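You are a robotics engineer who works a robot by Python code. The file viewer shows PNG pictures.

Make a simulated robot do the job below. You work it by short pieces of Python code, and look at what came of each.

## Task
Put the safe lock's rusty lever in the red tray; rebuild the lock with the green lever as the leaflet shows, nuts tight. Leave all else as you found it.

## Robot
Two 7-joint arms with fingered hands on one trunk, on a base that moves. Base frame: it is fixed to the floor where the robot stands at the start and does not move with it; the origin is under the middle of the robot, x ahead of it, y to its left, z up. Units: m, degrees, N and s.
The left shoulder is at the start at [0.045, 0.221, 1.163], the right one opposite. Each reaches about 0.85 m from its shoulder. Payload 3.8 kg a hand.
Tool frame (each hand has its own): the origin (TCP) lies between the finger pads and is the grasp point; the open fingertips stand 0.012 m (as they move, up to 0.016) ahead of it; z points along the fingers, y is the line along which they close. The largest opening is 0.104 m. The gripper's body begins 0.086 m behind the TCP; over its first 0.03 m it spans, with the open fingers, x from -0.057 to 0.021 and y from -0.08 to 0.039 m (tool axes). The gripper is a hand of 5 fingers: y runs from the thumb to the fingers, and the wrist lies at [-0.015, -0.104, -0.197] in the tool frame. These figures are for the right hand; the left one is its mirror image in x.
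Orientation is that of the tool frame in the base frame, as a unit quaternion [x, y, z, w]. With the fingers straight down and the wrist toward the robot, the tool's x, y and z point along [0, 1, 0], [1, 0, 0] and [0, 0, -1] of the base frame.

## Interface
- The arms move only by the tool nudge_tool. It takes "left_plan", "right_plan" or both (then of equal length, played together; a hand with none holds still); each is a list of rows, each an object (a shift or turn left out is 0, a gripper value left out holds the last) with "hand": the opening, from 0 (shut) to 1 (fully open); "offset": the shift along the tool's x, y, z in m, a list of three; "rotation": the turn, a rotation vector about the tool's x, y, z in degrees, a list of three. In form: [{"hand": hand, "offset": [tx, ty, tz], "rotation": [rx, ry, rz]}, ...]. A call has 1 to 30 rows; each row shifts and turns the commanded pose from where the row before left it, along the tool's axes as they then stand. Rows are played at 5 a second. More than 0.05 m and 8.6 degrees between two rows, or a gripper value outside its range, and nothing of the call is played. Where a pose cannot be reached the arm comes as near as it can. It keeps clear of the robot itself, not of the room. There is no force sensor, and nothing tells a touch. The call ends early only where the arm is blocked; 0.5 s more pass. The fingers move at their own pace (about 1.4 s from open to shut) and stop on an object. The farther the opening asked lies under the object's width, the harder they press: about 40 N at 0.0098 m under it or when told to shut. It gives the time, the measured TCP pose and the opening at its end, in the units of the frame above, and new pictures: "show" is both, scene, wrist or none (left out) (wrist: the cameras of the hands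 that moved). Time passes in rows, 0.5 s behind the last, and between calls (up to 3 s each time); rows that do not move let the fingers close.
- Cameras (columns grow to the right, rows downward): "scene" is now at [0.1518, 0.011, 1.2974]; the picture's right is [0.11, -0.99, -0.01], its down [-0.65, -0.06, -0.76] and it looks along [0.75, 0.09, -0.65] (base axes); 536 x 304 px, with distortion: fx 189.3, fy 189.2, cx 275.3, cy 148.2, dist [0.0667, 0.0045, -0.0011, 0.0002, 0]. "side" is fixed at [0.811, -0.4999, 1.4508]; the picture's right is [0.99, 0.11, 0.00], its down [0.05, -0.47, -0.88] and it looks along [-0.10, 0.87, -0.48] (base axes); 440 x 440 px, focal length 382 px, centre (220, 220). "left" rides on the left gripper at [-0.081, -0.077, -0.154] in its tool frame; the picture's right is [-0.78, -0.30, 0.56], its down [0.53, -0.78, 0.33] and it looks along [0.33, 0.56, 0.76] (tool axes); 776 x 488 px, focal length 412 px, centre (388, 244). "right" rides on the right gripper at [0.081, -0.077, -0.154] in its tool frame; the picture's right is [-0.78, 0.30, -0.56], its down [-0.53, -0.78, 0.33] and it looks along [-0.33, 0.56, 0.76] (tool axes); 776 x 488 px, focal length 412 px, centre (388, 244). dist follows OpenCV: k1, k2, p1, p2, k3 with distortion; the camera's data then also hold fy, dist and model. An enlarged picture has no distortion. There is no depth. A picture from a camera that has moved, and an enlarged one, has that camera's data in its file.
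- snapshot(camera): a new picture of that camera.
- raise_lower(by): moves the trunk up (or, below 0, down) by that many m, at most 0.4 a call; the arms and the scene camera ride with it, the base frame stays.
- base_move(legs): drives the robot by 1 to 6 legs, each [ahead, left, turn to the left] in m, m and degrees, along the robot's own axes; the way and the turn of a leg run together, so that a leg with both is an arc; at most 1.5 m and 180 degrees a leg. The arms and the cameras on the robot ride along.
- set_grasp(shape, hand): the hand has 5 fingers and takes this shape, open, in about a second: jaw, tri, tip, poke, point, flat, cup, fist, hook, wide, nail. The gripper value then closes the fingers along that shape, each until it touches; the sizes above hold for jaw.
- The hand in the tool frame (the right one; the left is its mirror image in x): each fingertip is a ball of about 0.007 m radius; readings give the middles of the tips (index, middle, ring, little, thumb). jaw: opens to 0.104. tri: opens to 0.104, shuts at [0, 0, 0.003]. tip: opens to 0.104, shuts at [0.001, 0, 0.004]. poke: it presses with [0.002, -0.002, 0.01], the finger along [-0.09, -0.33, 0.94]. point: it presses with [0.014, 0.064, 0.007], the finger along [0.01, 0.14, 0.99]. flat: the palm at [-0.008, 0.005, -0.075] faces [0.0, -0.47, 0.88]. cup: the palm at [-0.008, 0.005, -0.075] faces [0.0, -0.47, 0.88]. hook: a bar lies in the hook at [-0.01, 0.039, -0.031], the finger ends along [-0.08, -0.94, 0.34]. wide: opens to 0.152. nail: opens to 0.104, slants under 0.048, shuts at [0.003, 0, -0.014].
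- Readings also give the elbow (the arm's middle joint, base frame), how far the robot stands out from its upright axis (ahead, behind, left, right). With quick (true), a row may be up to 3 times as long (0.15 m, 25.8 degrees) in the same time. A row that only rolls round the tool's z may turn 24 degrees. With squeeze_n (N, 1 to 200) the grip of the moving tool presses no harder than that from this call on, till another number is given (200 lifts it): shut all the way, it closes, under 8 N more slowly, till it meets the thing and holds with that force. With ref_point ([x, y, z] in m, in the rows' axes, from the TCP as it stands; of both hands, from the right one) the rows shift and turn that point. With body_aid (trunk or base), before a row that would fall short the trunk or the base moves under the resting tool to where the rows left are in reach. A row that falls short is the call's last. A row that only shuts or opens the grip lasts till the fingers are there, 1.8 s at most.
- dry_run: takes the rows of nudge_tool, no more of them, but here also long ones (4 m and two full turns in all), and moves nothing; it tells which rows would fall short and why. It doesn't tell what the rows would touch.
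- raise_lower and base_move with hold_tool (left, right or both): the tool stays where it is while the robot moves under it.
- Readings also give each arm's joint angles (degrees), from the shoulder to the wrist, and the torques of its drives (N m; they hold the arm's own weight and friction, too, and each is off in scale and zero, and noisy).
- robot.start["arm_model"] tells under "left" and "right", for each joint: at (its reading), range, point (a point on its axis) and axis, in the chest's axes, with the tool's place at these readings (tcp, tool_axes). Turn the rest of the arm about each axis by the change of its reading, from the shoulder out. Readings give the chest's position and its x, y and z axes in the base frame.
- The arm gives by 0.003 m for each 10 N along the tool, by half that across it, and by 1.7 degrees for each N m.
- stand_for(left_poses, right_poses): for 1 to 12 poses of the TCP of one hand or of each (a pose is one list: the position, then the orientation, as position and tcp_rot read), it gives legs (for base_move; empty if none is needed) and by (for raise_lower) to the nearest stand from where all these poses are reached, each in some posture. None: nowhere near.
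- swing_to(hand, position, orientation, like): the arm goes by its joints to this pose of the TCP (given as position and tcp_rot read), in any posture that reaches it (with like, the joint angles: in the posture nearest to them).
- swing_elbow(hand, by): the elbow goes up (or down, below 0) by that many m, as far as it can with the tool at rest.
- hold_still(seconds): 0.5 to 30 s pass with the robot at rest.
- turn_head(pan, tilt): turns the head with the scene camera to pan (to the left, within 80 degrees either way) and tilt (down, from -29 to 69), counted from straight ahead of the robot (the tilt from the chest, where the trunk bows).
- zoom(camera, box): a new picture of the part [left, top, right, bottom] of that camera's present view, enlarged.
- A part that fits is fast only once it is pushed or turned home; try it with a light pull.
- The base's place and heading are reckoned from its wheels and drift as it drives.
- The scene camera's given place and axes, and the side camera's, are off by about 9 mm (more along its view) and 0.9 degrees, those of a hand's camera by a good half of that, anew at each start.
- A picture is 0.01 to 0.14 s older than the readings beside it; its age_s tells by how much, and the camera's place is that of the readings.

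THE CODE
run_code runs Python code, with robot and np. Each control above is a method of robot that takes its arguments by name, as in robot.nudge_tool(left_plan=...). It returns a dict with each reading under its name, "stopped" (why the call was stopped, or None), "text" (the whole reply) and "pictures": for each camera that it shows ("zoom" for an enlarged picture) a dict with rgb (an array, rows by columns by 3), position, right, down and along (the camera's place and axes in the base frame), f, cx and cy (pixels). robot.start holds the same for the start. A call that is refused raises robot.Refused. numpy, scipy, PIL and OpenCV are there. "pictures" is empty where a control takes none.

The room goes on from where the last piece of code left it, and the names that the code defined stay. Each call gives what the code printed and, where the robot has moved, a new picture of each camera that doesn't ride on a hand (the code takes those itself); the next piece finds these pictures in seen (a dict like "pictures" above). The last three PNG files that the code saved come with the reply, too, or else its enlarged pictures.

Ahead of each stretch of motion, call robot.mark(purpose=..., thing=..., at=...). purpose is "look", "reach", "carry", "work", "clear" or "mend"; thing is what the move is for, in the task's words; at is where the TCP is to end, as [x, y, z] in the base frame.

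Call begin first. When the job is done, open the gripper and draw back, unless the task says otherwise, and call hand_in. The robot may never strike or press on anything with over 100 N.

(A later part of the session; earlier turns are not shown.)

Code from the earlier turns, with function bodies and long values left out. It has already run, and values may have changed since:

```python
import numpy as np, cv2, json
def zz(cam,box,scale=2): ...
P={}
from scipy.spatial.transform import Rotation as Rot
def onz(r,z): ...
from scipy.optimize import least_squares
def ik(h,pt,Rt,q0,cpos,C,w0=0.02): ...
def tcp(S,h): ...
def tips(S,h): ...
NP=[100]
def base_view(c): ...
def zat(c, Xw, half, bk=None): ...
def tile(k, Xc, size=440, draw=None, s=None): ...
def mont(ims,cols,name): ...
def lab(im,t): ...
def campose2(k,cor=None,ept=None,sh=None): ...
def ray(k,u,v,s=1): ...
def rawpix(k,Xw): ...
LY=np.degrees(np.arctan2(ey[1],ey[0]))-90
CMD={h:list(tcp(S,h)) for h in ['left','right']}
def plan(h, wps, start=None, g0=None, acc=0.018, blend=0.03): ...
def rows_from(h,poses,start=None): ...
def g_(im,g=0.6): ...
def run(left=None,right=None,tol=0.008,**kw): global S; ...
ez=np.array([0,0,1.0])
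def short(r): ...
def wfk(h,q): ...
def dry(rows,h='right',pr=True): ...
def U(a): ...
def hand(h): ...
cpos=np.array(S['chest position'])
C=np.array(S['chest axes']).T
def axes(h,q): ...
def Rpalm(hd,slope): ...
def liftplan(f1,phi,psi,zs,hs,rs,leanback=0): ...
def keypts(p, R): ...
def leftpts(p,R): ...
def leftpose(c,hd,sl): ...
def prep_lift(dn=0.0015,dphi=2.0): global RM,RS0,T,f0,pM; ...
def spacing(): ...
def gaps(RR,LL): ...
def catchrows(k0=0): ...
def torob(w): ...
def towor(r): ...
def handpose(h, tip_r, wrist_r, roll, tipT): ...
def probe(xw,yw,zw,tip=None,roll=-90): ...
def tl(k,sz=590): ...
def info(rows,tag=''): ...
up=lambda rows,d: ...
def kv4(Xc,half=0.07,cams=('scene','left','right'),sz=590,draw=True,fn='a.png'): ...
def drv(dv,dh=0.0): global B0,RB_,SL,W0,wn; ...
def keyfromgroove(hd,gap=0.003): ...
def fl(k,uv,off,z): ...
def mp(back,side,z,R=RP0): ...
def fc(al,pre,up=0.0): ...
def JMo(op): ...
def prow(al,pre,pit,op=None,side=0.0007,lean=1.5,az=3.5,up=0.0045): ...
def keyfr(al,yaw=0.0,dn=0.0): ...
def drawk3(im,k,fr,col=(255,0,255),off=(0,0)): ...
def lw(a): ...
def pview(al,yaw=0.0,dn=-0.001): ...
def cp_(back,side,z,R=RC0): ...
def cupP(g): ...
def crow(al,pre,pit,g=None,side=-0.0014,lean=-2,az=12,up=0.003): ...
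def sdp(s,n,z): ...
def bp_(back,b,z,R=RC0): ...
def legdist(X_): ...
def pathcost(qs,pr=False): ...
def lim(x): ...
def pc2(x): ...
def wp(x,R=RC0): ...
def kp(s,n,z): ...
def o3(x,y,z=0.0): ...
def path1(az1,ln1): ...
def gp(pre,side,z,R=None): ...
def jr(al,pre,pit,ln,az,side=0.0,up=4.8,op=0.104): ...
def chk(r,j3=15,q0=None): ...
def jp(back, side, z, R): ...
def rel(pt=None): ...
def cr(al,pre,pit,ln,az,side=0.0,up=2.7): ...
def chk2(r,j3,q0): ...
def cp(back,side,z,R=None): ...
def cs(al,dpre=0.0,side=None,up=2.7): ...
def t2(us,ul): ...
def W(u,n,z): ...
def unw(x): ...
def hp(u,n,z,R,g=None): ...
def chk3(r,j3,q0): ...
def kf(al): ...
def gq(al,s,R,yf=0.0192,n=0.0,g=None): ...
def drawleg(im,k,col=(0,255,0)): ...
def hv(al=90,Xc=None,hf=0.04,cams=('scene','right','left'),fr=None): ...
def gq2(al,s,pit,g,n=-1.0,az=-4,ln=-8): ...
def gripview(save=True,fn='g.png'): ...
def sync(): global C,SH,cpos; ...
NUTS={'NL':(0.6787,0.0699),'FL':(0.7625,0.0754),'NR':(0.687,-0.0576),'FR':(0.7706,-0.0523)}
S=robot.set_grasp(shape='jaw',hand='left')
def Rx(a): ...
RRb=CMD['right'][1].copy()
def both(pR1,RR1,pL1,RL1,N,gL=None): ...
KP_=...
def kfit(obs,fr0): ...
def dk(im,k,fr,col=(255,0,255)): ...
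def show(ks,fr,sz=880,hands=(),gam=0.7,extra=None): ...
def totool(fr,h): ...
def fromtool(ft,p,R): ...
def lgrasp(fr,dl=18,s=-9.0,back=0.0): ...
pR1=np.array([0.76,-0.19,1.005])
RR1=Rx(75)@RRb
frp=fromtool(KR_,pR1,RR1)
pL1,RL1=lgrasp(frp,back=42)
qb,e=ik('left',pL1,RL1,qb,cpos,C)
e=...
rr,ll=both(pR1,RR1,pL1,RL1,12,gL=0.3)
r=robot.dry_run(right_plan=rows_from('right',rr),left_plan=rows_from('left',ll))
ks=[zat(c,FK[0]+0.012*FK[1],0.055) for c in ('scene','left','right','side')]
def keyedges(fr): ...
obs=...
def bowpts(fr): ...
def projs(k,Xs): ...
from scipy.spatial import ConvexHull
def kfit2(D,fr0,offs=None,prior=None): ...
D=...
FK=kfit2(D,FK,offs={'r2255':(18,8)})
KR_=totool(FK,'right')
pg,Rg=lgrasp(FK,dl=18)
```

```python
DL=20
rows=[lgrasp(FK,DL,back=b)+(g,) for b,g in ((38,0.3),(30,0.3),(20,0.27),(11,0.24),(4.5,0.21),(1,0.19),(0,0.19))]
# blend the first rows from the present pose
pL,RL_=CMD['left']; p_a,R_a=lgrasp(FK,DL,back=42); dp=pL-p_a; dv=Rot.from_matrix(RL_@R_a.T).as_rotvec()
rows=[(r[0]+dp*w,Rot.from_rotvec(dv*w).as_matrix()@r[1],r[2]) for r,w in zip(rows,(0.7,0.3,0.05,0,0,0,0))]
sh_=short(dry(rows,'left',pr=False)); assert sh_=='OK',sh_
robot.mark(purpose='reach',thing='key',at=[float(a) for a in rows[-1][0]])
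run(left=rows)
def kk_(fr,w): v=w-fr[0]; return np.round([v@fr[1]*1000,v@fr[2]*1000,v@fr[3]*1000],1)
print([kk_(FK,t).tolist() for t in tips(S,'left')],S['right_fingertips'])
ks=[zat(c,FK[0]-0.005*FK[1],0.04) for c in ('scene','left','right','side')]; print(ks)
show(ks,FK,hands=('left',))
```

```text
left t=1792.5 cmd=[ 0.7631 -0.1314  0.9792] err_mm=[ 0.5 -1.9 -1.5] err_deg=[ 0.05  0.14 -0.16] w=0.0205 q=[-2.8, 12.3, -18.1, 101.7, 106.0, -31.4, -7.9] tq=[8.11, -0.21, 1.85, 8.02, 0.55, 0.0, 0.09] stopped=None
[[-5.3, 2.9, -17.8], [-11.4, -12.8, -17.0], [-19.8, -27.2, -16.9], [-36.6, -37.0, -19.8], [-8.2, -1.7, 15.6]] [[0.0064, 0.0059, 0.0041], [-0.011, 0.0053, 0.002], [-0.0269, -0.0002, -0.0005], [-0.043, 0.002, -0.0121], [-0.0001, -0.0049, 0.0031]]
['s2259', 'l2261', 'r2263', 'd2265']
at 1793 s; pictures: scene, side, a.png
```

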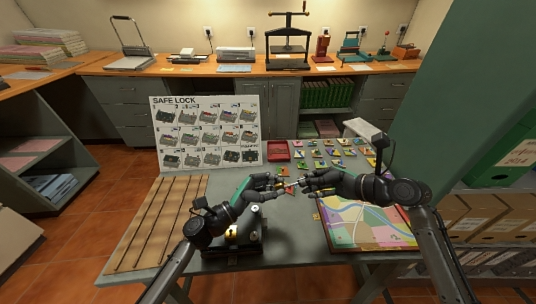

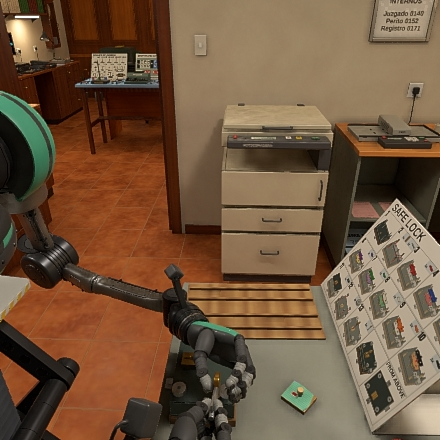

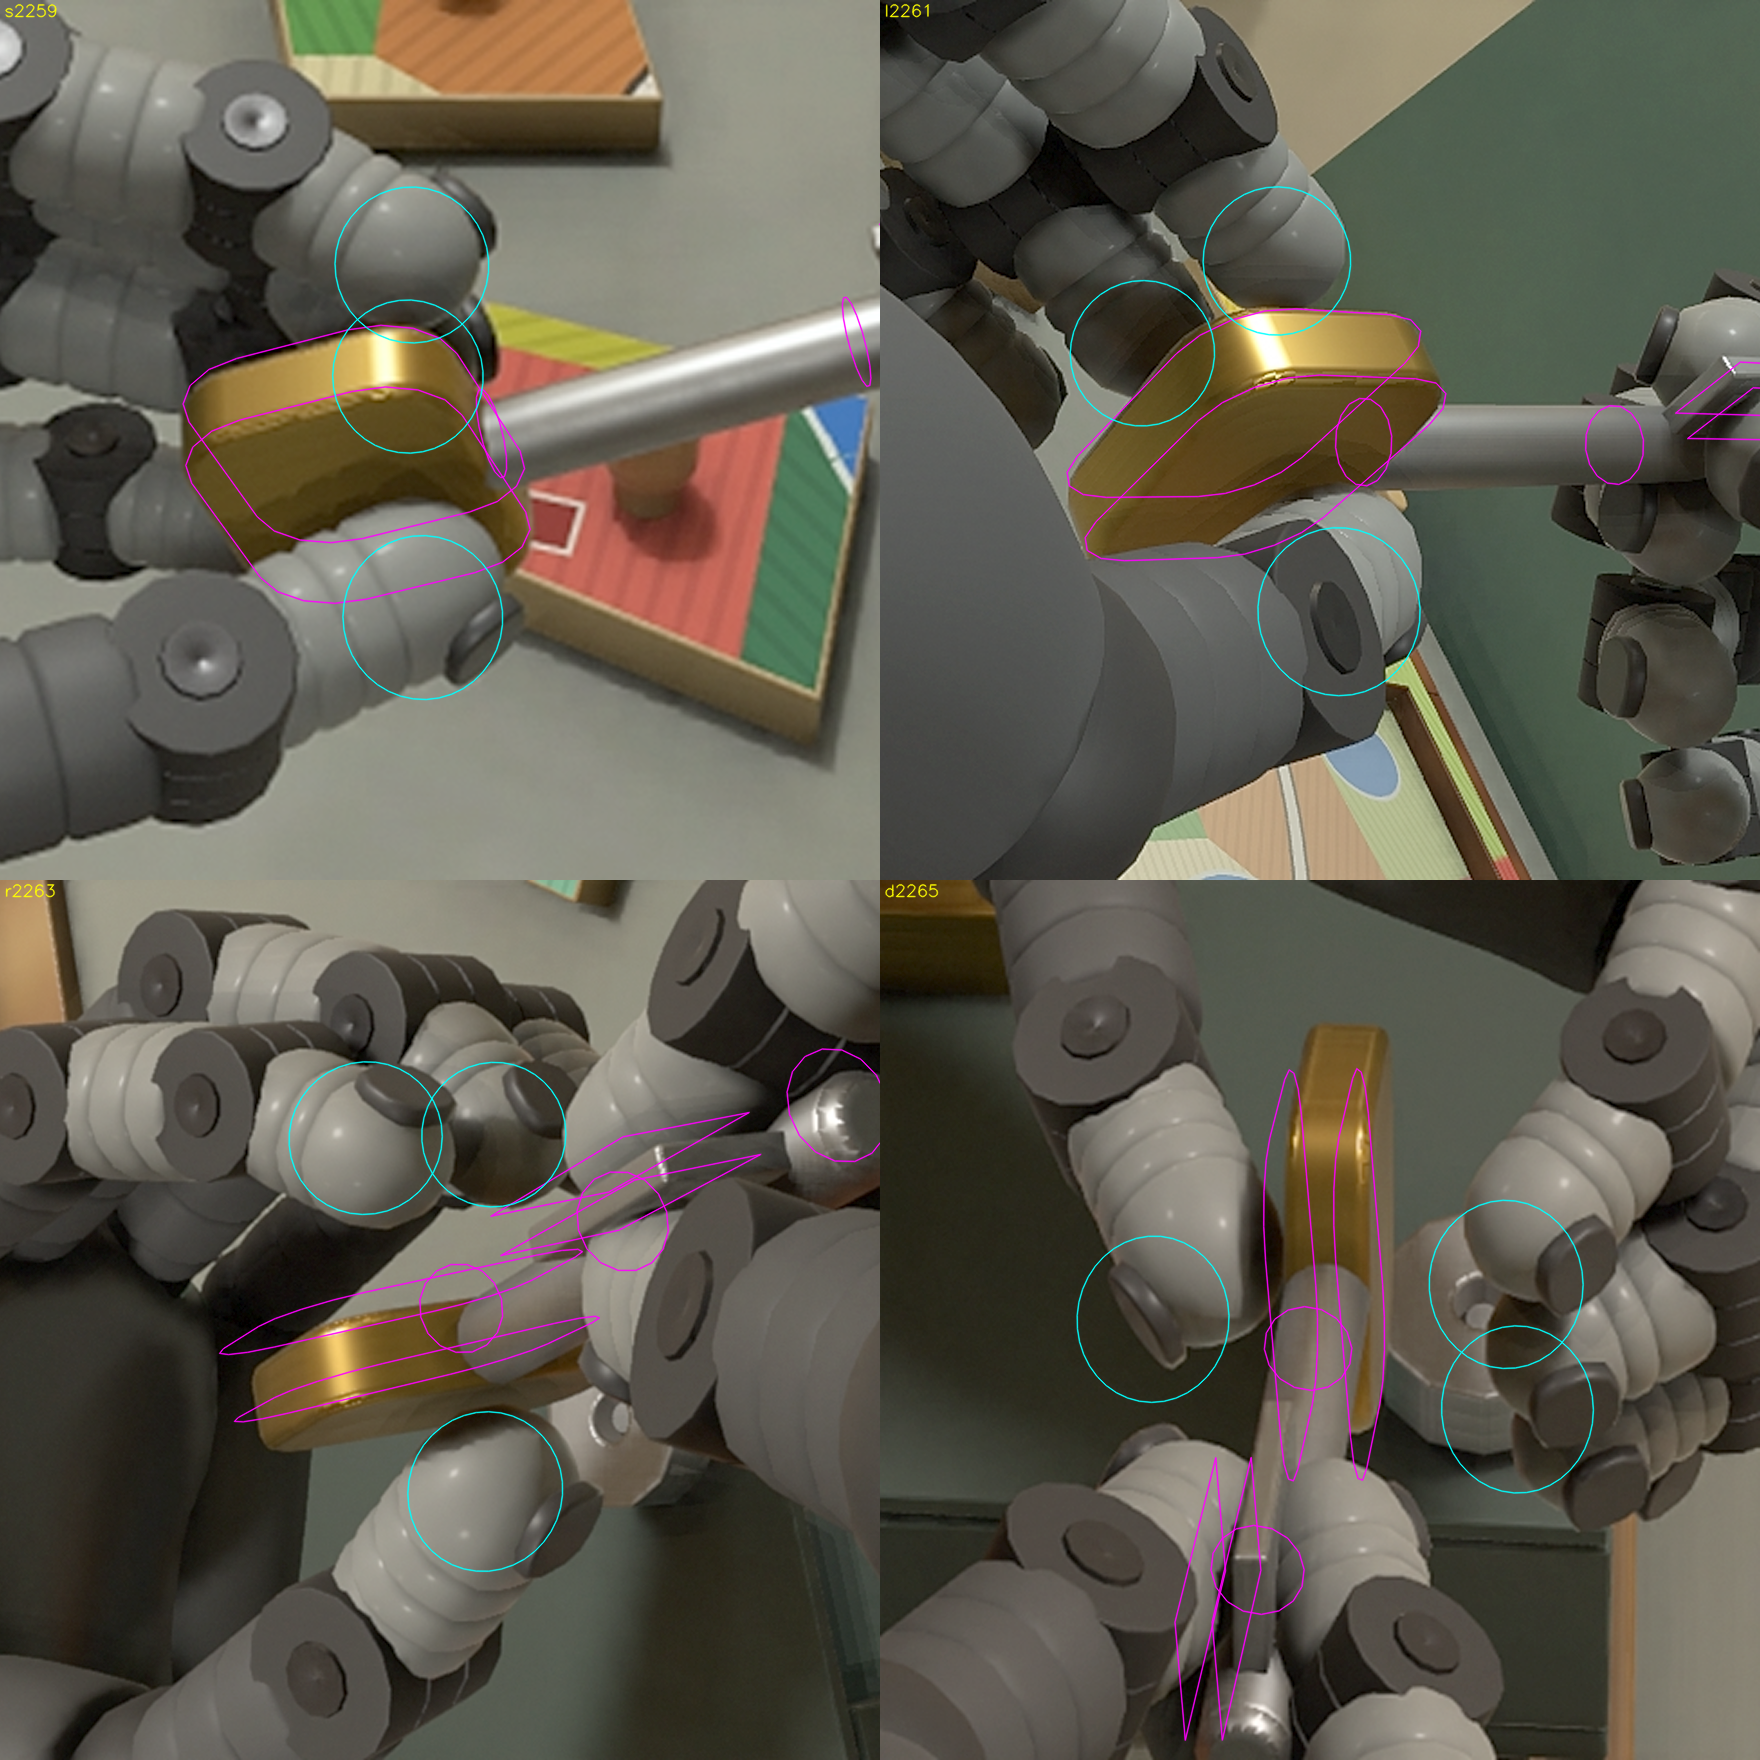

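```python
p0,R0_=CMD['left']; p1=p0+0.0016*FK[3]+0.0024*FK[2]-0.001*FK[1]
run(left=[(p1,R0_,None),(p1,R0_,0.0),(p1,R0_,0.0)],squeeze_n=7)
print([kk_(FK,t).tolist() for t in tips(S,'left')],S['left_fingertips'],S['left_gripper_width'],S['right_fingertips'])
ks=[zat(c,FK[0]-0.005*FK[1],0.04) for c in ('scene','left','right','side')]; print(ks)
show(ks,FK,hands=('left',))
```

```text
left t=1794.4 cmd=[ 0.7612 -0.1297  0.9808] err_mm=[-0.  -1.4 -0.6] err_deg=[ 0.05  0.14 -0.16] w=0.004 q=[-3.2, 12.8, -18.1, 102.7, 105.8, -31.1, -7.3] tq=[7.83, -0.04, 2.2, 8.35, 0.68, 0.07, 0.13] stopped=None
[[-6.5, 6.8, -7.4], [-11.3, -9.2, -6.3], [-21.7, -23.9, -2.3], [-37.4, -35.1, -4.7], [-8.0, 2.9, 11.5]] [[-0.006, 0.0091, 0.0036], [0.0107, 0.0081, 0.0046], [0.028, 0.0041, -0.0001], [0.0439, 0.0065, -0.011], [-0.0018, -0.0097, 0.0036]] 0.004 [[0.0054, 0.005, 0.0054], [-0.011, 0.0053, 0.002], [-0.0269, -0.0002, -0.0005], [-0.043, 0.002, -0.0121], [0.0008, -0.0057, 0.0036]]
['s2267', 'l2269', 'r2271', 'd2273']
at 1794 s; pictures: scene, side, a.png
```

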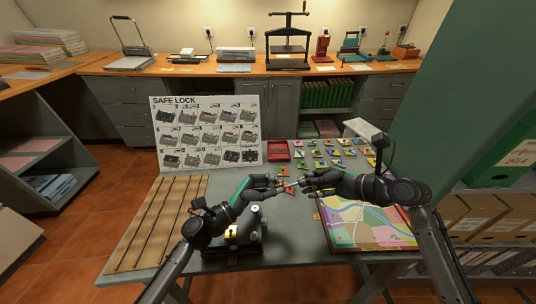

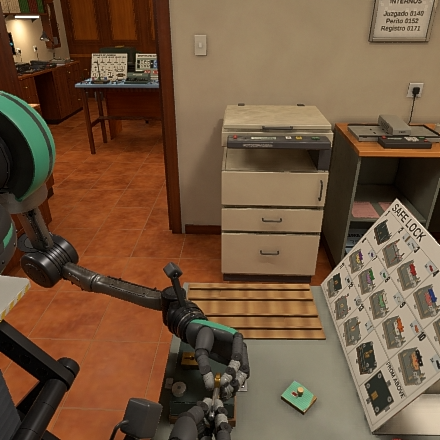

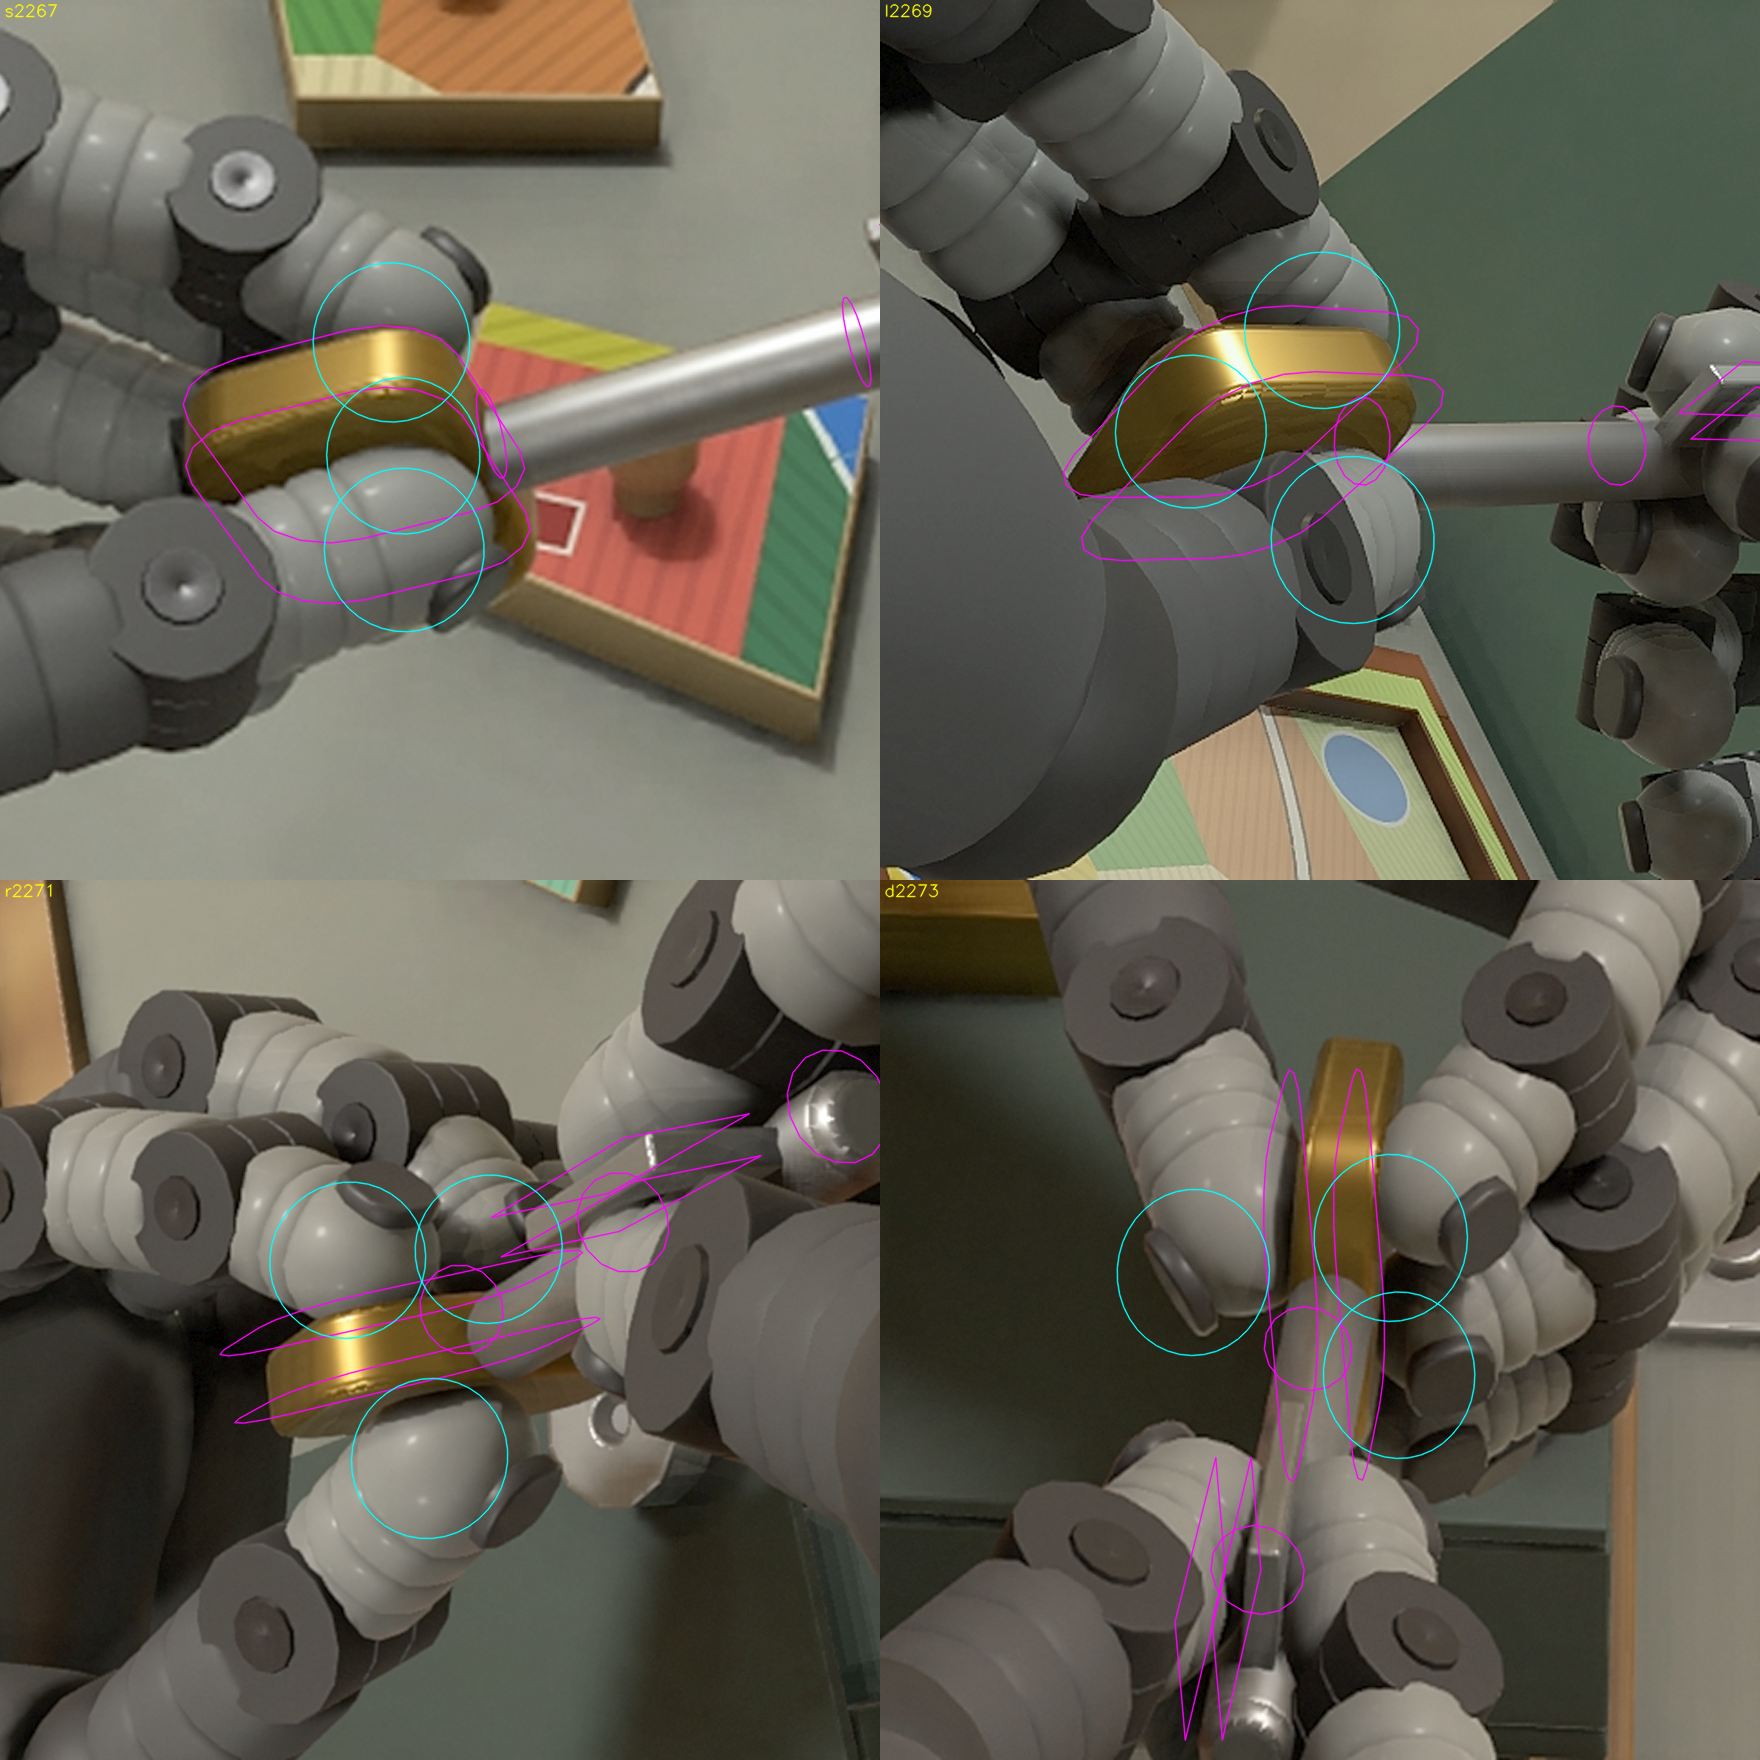

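```python
pL,RL_=CMD['left']; pR,RR=CMD['right']
robot.mark(purpose='carry',thing='key',at=[0.696,0.002,0.907])
run(left=[(pL,RL_,None)]*3,right=[(pR,RR,None),(pR,RR,None),(pR,RR,0.16)],squeeze_n=12)
print(S['left_fingertips'],S['left_gripper_width'],S['right_fingertips'])
ks=[zat(c,FK[0]+0.015*FK[1],0.05) for c in ('scene','left','right','side')]; print(ks)
show(ks,FK,hands=('left',))
```

```text
left t=1796.3 cmd=[ 0.7612 -0.1297  0.9808] err_mm=[ 0.1 -1.4 -0.7] err_deg=[ 0.22  0.08 -0.2 ] w=0.0028 q=[-3.1, 12.8, -18.1, 102.7, 105.7, -31.1, -7.2] tq=[7.87, 0.36, 2.19, 8.55, 0.77, 0.0, 0.13] stopped=None
right t=1796.3 cmd=[ 0.76  -0.19   1.005] err_mm=[-1.3  0.9 -0.6] err_deg=[-0.2  -0.22  0.13] w=0.019 q=[-0.9, 12.5, 1.2, 123.9, 52.0, -73.3, 65.8] tq=[5.84, 2.75, 3.37, 7.97, 0.7, 1.3, 0.03] stopped=None
[[-0.0046, 0.0101, 0.0039], [0.0108, 0.0066, 0.0036], [0.0274, 0.0049, -0.0004], [0.0439, 0.0065, -0.011], [-0.0001, -0.009, 0.003]] 0.0028 [[0.0058, 0.0172, 0.004], [-0.0112, 0.017, 0.0037], [-0.0273, 0.0157, -0.0001], [-0.0427, 0.0181, -0.0119], [-0.0004, -0.0152, 0.0034]]
['s2275', 'l2277', 'r2279', 'd2281']
at 1796 s; pictures: scene, side, a.png
```

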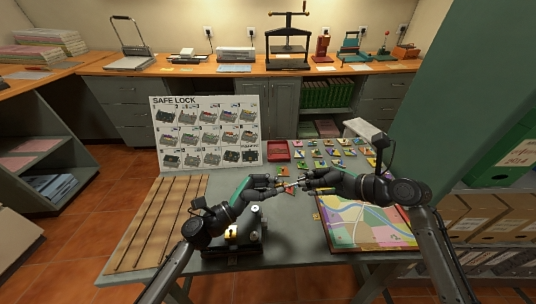

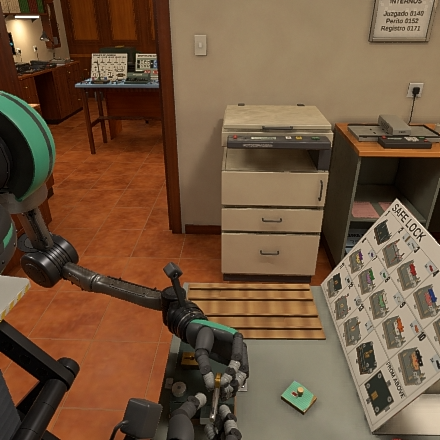

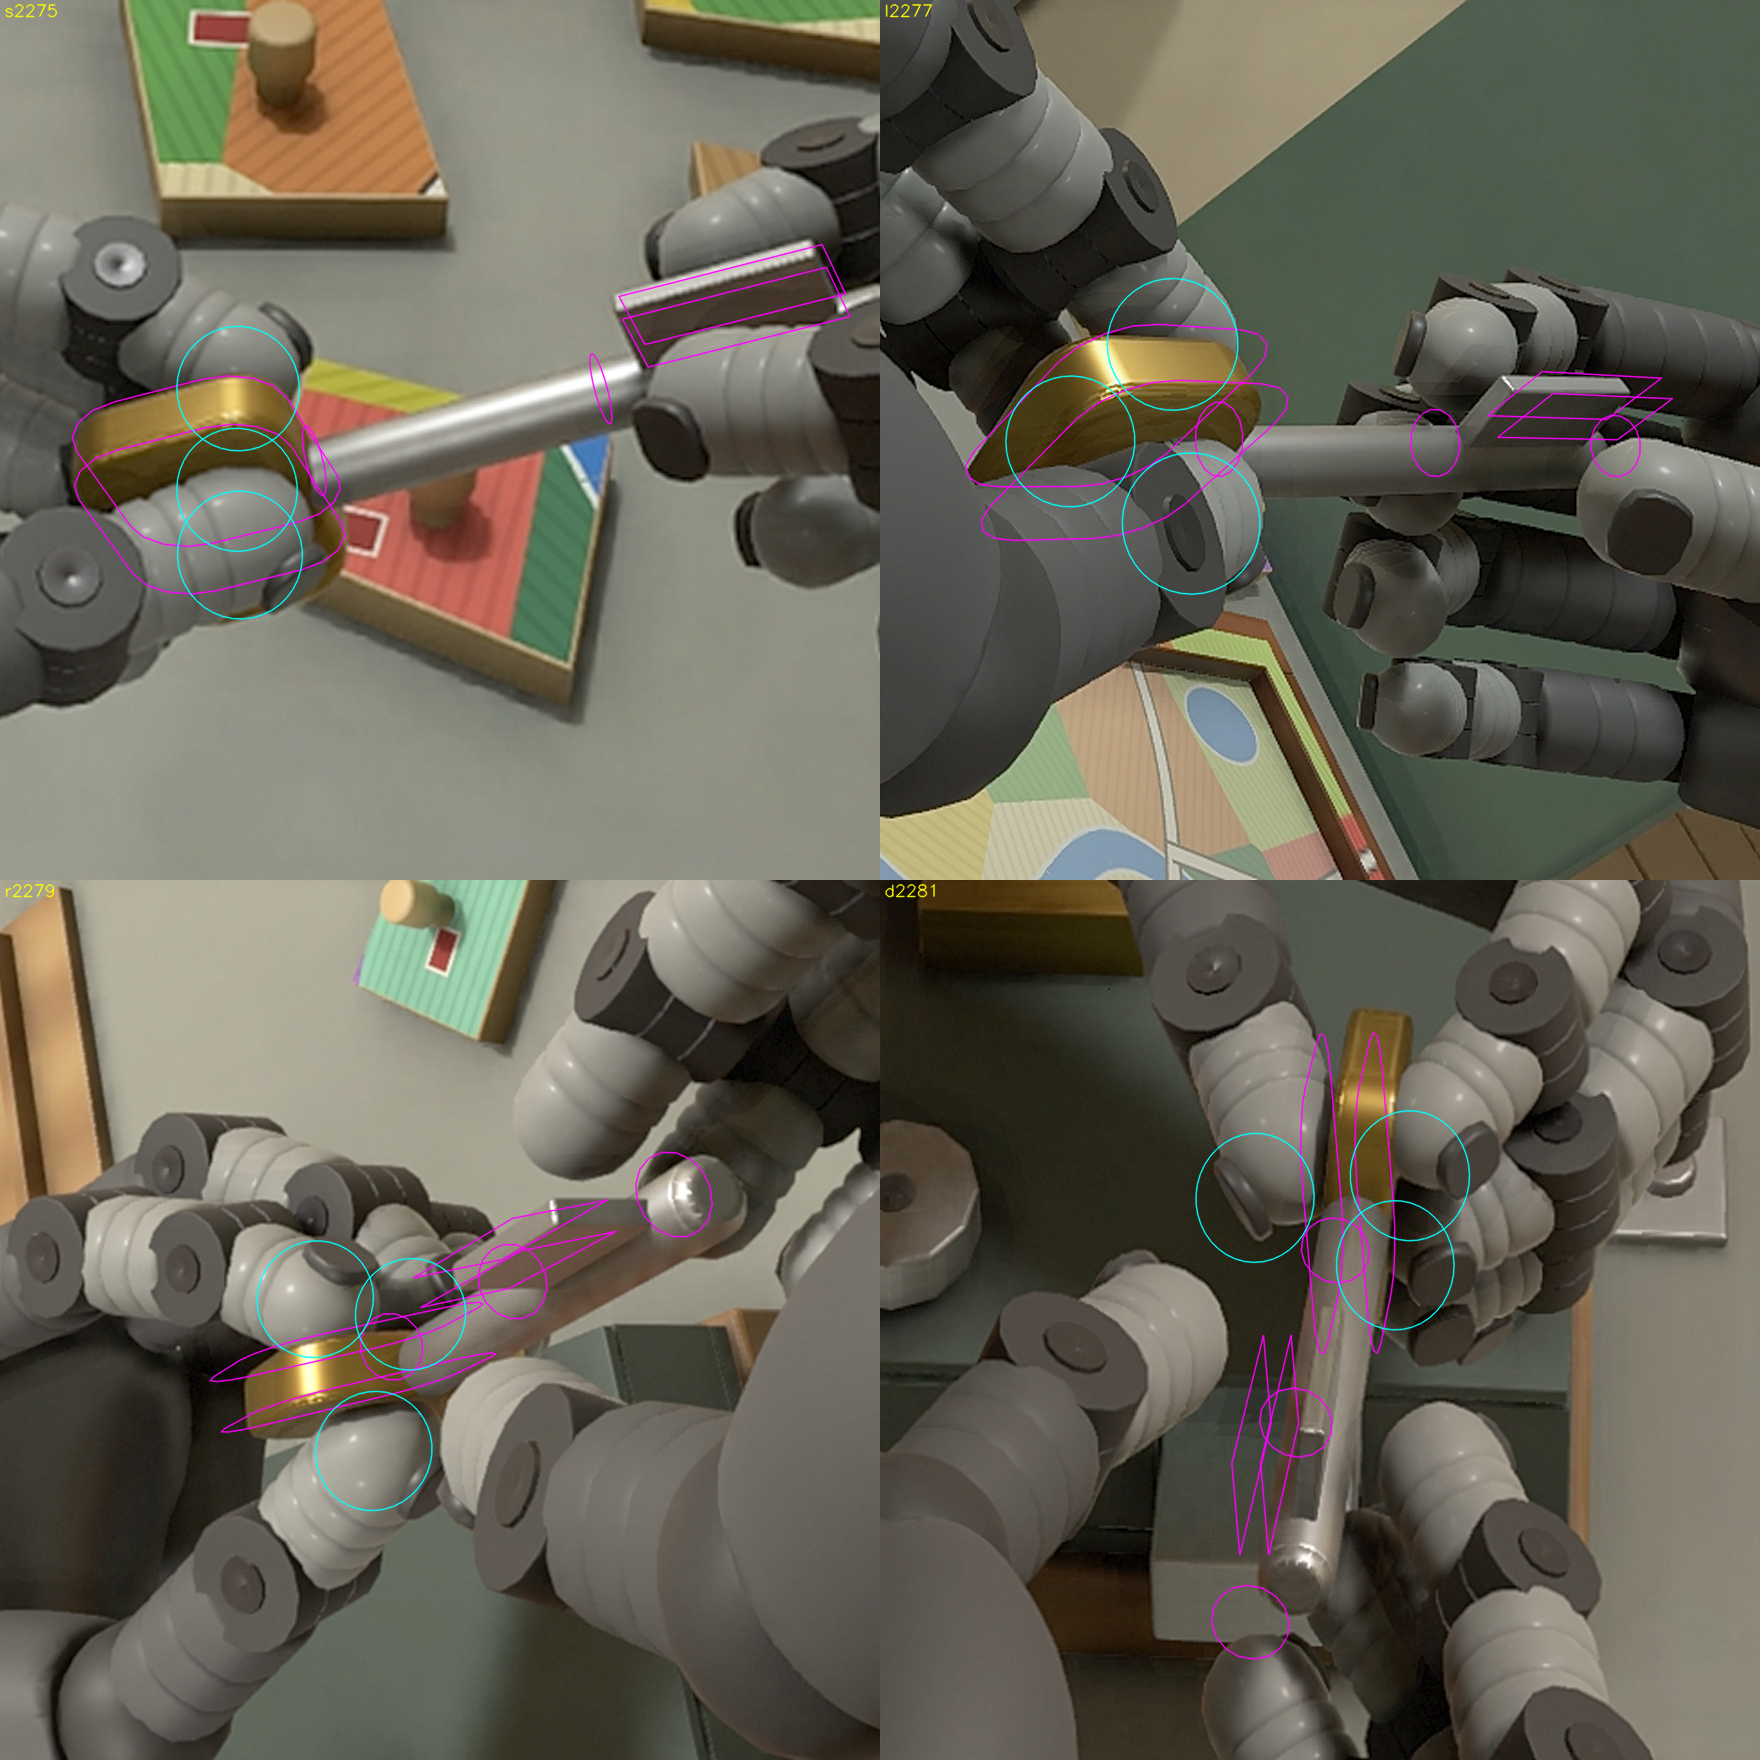

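```python
D={'s2275':dict(bow=[(74,455),(90,417),(160,393),(235,378),(285,405),(345,550),(330,580)],shank=[(340,432),(600,363),(370,487),(620,418)],pts=[('br',(617,298)),('bf',(810,246))]),
   'l2277':dict(bow=[(90,468),(130,408),(190,350),(260,337),(340,344),(381,400)],shank=[(400,427),(560,427),(420,497),(650,492)],pts=[('br',(628,383)),('bf',(746,385))]),
   'r2279':dict(w=0.35,bow=[(245,520),(275,480),(380,452),(262,556),(330,552)],shank=[(480,415),(520,478),(680,385)],pts=[('bf',(553,330)),('tip',(714,317))])}
FK=kfit2(D,FK,offs={'r2279':(22,10)}); KL_=totool(FK,'left'); print([np.round(v,4) for v in KL_]); print([kk_(FK,t).tolist() for t in tips(S,'left')])
pR,RR=CMD['right']; a=FK[1]
rows=plan('right',[(pR+0.035*a,RR,0.03,0.02),([0.72,-0.33,1.03],Rx(-12)@RR,0.05)],blend=0.015)
sh_=short(dry(rows,pr=False)); assert sh_=='OK',sh_
robot.mark(purpose='clear',thing='key',at=[0.72,-0.33,1.03])
run(right=rows)
# left: key from its present attitude to bit-down, bow plane kept upright
def keyR(fr): return np.array([fr[1],fr[2],fr[3]]).T
RKL=keyR(KL_)
def lpose(tip,Rk):
    R=Rk@RKL.T; return tip-R@(KL_[0]+0.0685*KL_[1]),R
def Rkey(el,hd):  # el: axis elevation, hd: heading of the side the bit ends up on
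    u=U(hd); t=np.radians(el); a=u*np.cos(t)+ez*np.sin(t); b=-u*np.sin(t)+ez*np.cos(t); return np.array([a,b,np.cross(a,b)]).T
pL,RL_=CMD['left']; Rk0=RL_@RKL; el0=np.degrees(np.arcsin(Rk0[2,0])); hd0=np.degrees(np.arctan2(Rk0[1,0],Rk0[0,0])); dv=Rot.from_matrix(Rk0@Rkey(el0,hd0).T).as_rotvec(); print(el0,hd0,np.degrees(dv))
pL1=np.array([0.745,-0.115,1.0]); N=17; rows=[]
for i in range(1,N+1):
    t=i/N; s_=0.5*t+0.5*(0.5-0.5*np.cos(np.pi*t))
    Rk=Rot.from_rotvec(dv*max(0,1-2*s_)).as_matrix()@Rkey(el0+(-90-el0)*s_,hd0+(-125-hd0)*s_**2); rows.append((pL+(pL1-pL)*s_,Rk@RKL.T,None))
qb=np.array(S['left_joint angles'],float)
for r in rows[1::3]+rows[-1:]:
    qb,e=ik('left',r[0],r[1],qb,cpos,C); print(qb.round(),round(e,1),'tip',np.round(r[0]+r[1]@(KL_[0]+0.0685*KL_[1]),3),'cam',np.round(r[0]+r[1]@np.array([-0.081,-0.077,-0.154]),3))
print(short(dry(rows,'left',pr=False)))
```

```text
res [-2, 3, 3, 5, 3, 4, -3, 2, 3, -13, -16, -1, 8, 8, 6, 1, 2, -5, -6, -7, 2, -7, -6, 6, 7, 4, -6, 3, -4, 3, -1, 0, 3, 1, -2, 3, 1, 2, -1, 2, -2]
[array([0.001 , 0.0012, 0.0119]), array([-0.334 ,  0.0241,  0.9423]), array([-0.9277,  0.1685, -0.3332]), array([-0.1668, -0.9854, -0.0339])]
[[-5.4, 9.4, -7.6], [-10.9, -5.4, -6.7], [-20.3, -19.7, -7.6], [-35.7, -31.2, -11.6], [-8.2, 2.3, 10.5]]
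right t=1798.1 cmd=[ 0.72 -0.33  1.03] err_mm=[-1.4  0.4 -1.2] err_deg=[ 0.22 -0.09 -0.11] w=0.0487 q=[-6.4, 25.0, 22.7, 128.9, 65.7, -85.2, 59.2] tq=[4.51, 6.69, 4.75, 6.4, 0.53, 1.13, 0.1] stopped=None
21.584125477408808 -89.02226219574729 [-0.0523  3.0642 -1.2124]
[ -1.  19. -21. 108.  92. -27.   6.] 0.0 tip [ 0.762 -0.207  0.996] cam [0.67  0.014 1.07 ]
[  1.  18. -19. 116.  58. -42.  28.] 0.0 tip [ 0.756 -0.205  0.973] cam [ 0.67  -0.015  1.113]
[ 12.  21. -25. 122.  39. -62.  35.] 0.0 tip [ 0.747 -0.189  0.946] cam [ 0.666 -0.065  1.148]
[ 27.  21. -36. 121.  31. -81.  31.] 0.0 tip [ 0.74  -0.16   0.926] cam [ 0.653 -0.117  1.157]
[ 37.  20. -47. 120.  25. -91.  21.] 0.0 tip [ 0.742 -0.131  0.919] cam [ 0.626 -0.147  1.141]
[ 43.  20. -55. 121.  20. -94.  14.] 0.0 tip [ 0.749 -0.112  0.921] cam [ 0.602 -0.154  1.12 ]
[ 43.  20. -55. 121.  20. -94.  14.] 0.0 tip [ 0.749 -0.112  0.921] cam [ 0.602 -0.154  1.12 ]
OK
at 1798 s; pictures: scene, side
```

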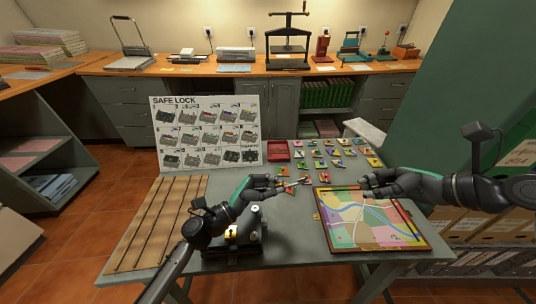

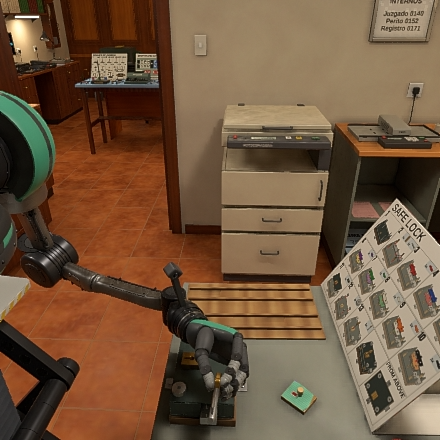

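```python
LREF=[]
def lview(fn='g.png'):
    p,R=tcp(S,'left')
    if not LREF:
        bk=base_view('left'); u,v,dz=rawpix(bk,p+R@np.array([-0.01,0,0.03])); LREF.append([int(u-95),int(v-95),int(u+95),int(v+95)])
    NP[0]+=1; k='l%d'%NP[0]; P[k]=zz('left',LREF[0]); LREF.append(k); ims=[]
    for kk in ([LREF[1]]+LREF[2:][-1:]):
        im=np.ascontiguousarray(g_(tile(kk,None,880),0.7)); lab(im,kk)
        for x in range(0,880,50):
            for y in range(0,880,50): cv2.circle(im,(x,y),1,(0,255,0),-1)
        ims.append(im)
    mont(ims,2,fn); return k
lview()
robot.mark(purpose='carry',thing='key',at=[0.696,0.002,0.907])
run(left=rows); print(S['left_fingertips'],S['left_gripper_width']); print(lview())
for n,uv in (('FL',(177,284)),('FR',(683,256)),('NL',(106,612)),('NR',(677,577))):
    x=onz(ray('s2232',*uv),0.8739); print(n,np.round(x,4),np.round((x[:2]-NUTS[n])*1000,1))
KH=onz(ray('s2232',398,520),0.8758); print('hole',np.round(KH,4),'slot end',np.round(onz(ray('s2232',391,586),0.8758),4),[np.round(onz(ray('s2232',*u),0.8758),4) for u in ((377,523),(420,519),(381,585),(402,585))])
```

```text
Traceback (most recent call last):
  File "code722", line 15, in <module>
    run(left=rows); print(S['left_fingertips'],S['left_gripper_width']); print(lview())
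    ~~~^^^^^^^^^^^
  File "code163", line 10, in run
    _run0(**{h:pl[h][i:i+sz] for h in pl},**kw)
    ~~~~~^^^^^^^^^^^^^^^^^^^^^^^^^^^^^^^^^^^^^^
  File "code38", line 10, in run
    S=robot.nudge_tool(**args,**kw)
Refused: row 8 steps farther than a row can; nothing moved
at 1798 s; pictures: scene, side, g.png
```

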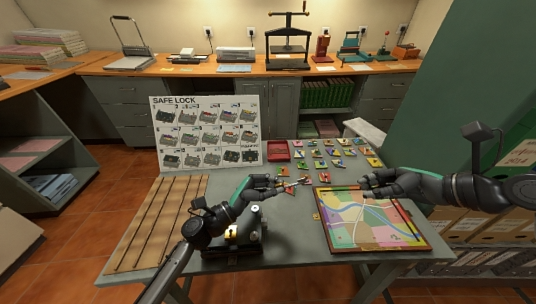

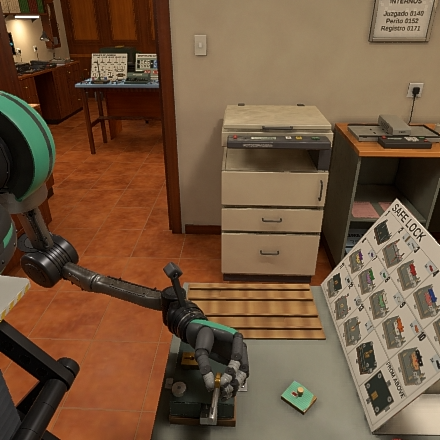

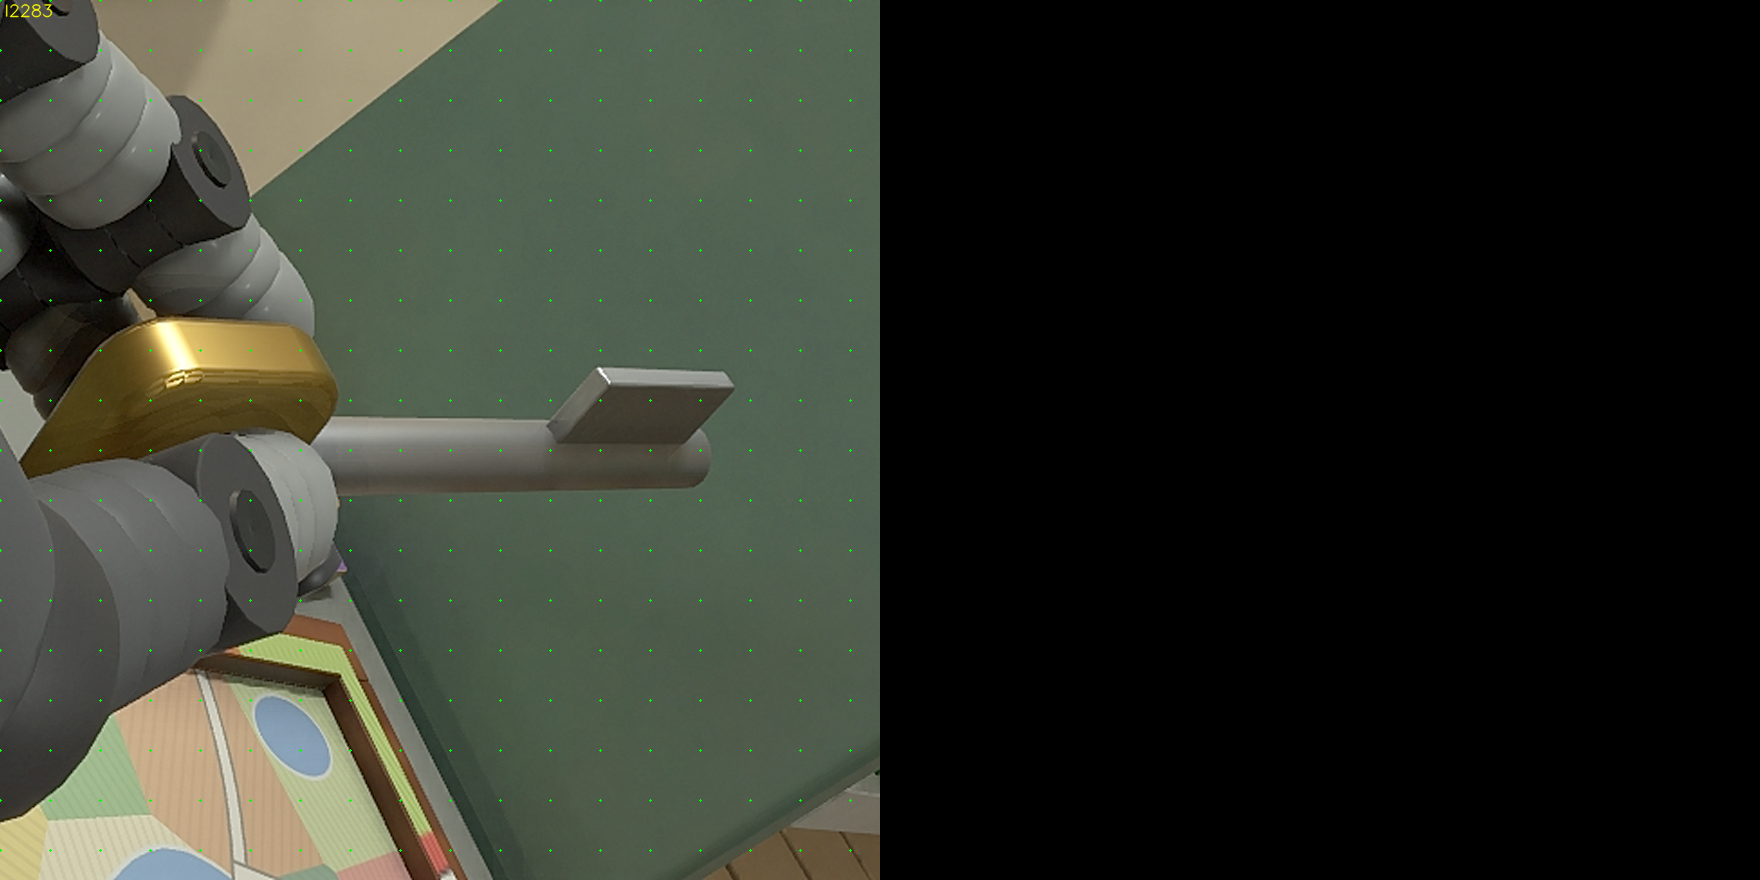

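```python
N=22; rows=[]
for i in range(1,N+1):
    t=i/N; s_=0.5*t+0.5*(0.5-0.5*np.cos(np.pi*t))
    Rk=Rot.from_rotvec(dv*max(0,1-2*s_)).as_matrix()@Rkey(el0+(-90-el0)*s_,hd0+(-125-hd0)*s_**2); rows.append((pL+(pL1-pL)*s_,Rk@RKL.T,None))
print(max(np.linalg.norm(r['rotation']) for r in rows_from('left',rows)))
run(left=rows); print(S['left_fingertips'],S['left_gripper_width']); print(lview())
for n,uv in (('FL',(177,284)),('FR',(683,256)),('NL',(106,612)),('NR',(677,577))):
    x=onz(ray('s2232',*uv),0.8739); print(n,np.round(x,4),np.round((x[:2]-NUTS[n])*1000,1))
KH=onz(ray('s2232',398,520),0.8758); print('hole',np.round(KH,4),'slot end',np.round(onz(ray('s2232',391,586),0.8758),4),[np.round(onz(ray('s2232',*u),0.8758),4) for u in ((377,523),(420,519),(381,585),(402,585))])
```

```text
6.873977510917533
left t=1802.8 cmd=[ 0.745 -0.115  1.   ] err_mm=[0.1 0.  1.1] err_deg=[-0.01  0.22  0.09] w=0.0037 q=[49.2, 24.1, -60.0, 121.1, 24.8, -91.7, 19.6] tq=[13.18, -0.71, 7.76, 3.96, -0.67, 0.48, 0.14] stopped=None
[[-0.0047, 0.0095, 0.0042], [0.011, 0.0071, 0.0033], [0.0282, 0.0039, 0.0002], [0.0439, 0.0065, -0.011], [-0.0001, -0.009, 0.003]] 0.0037
l2284
FL [0.7605 0.0701 0.8739] [-2.  -5.3]
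FR [ 0.7685 -0.0574  0.8739] [-2.1 -5.1]
NL [0.6769 0.0653 0.8739] [-1.8 -4.6]
NR [ 0.6846 -0.0624  0.8739] [-2.4 -4.8]
hole [0.6973 0.003  0.8758] slot end [0.6818 0.0019 0.8758] [array([0.6966, 0.0077, 0.8758]), array([ 0.6975, -0.002 ,  0.8758]), array([0.682 , 0.0042, 0.8758]), array([ 0.682 , -0.0005,  0.8758])]
at 1803 s; pictures: scene, side, g.png
```

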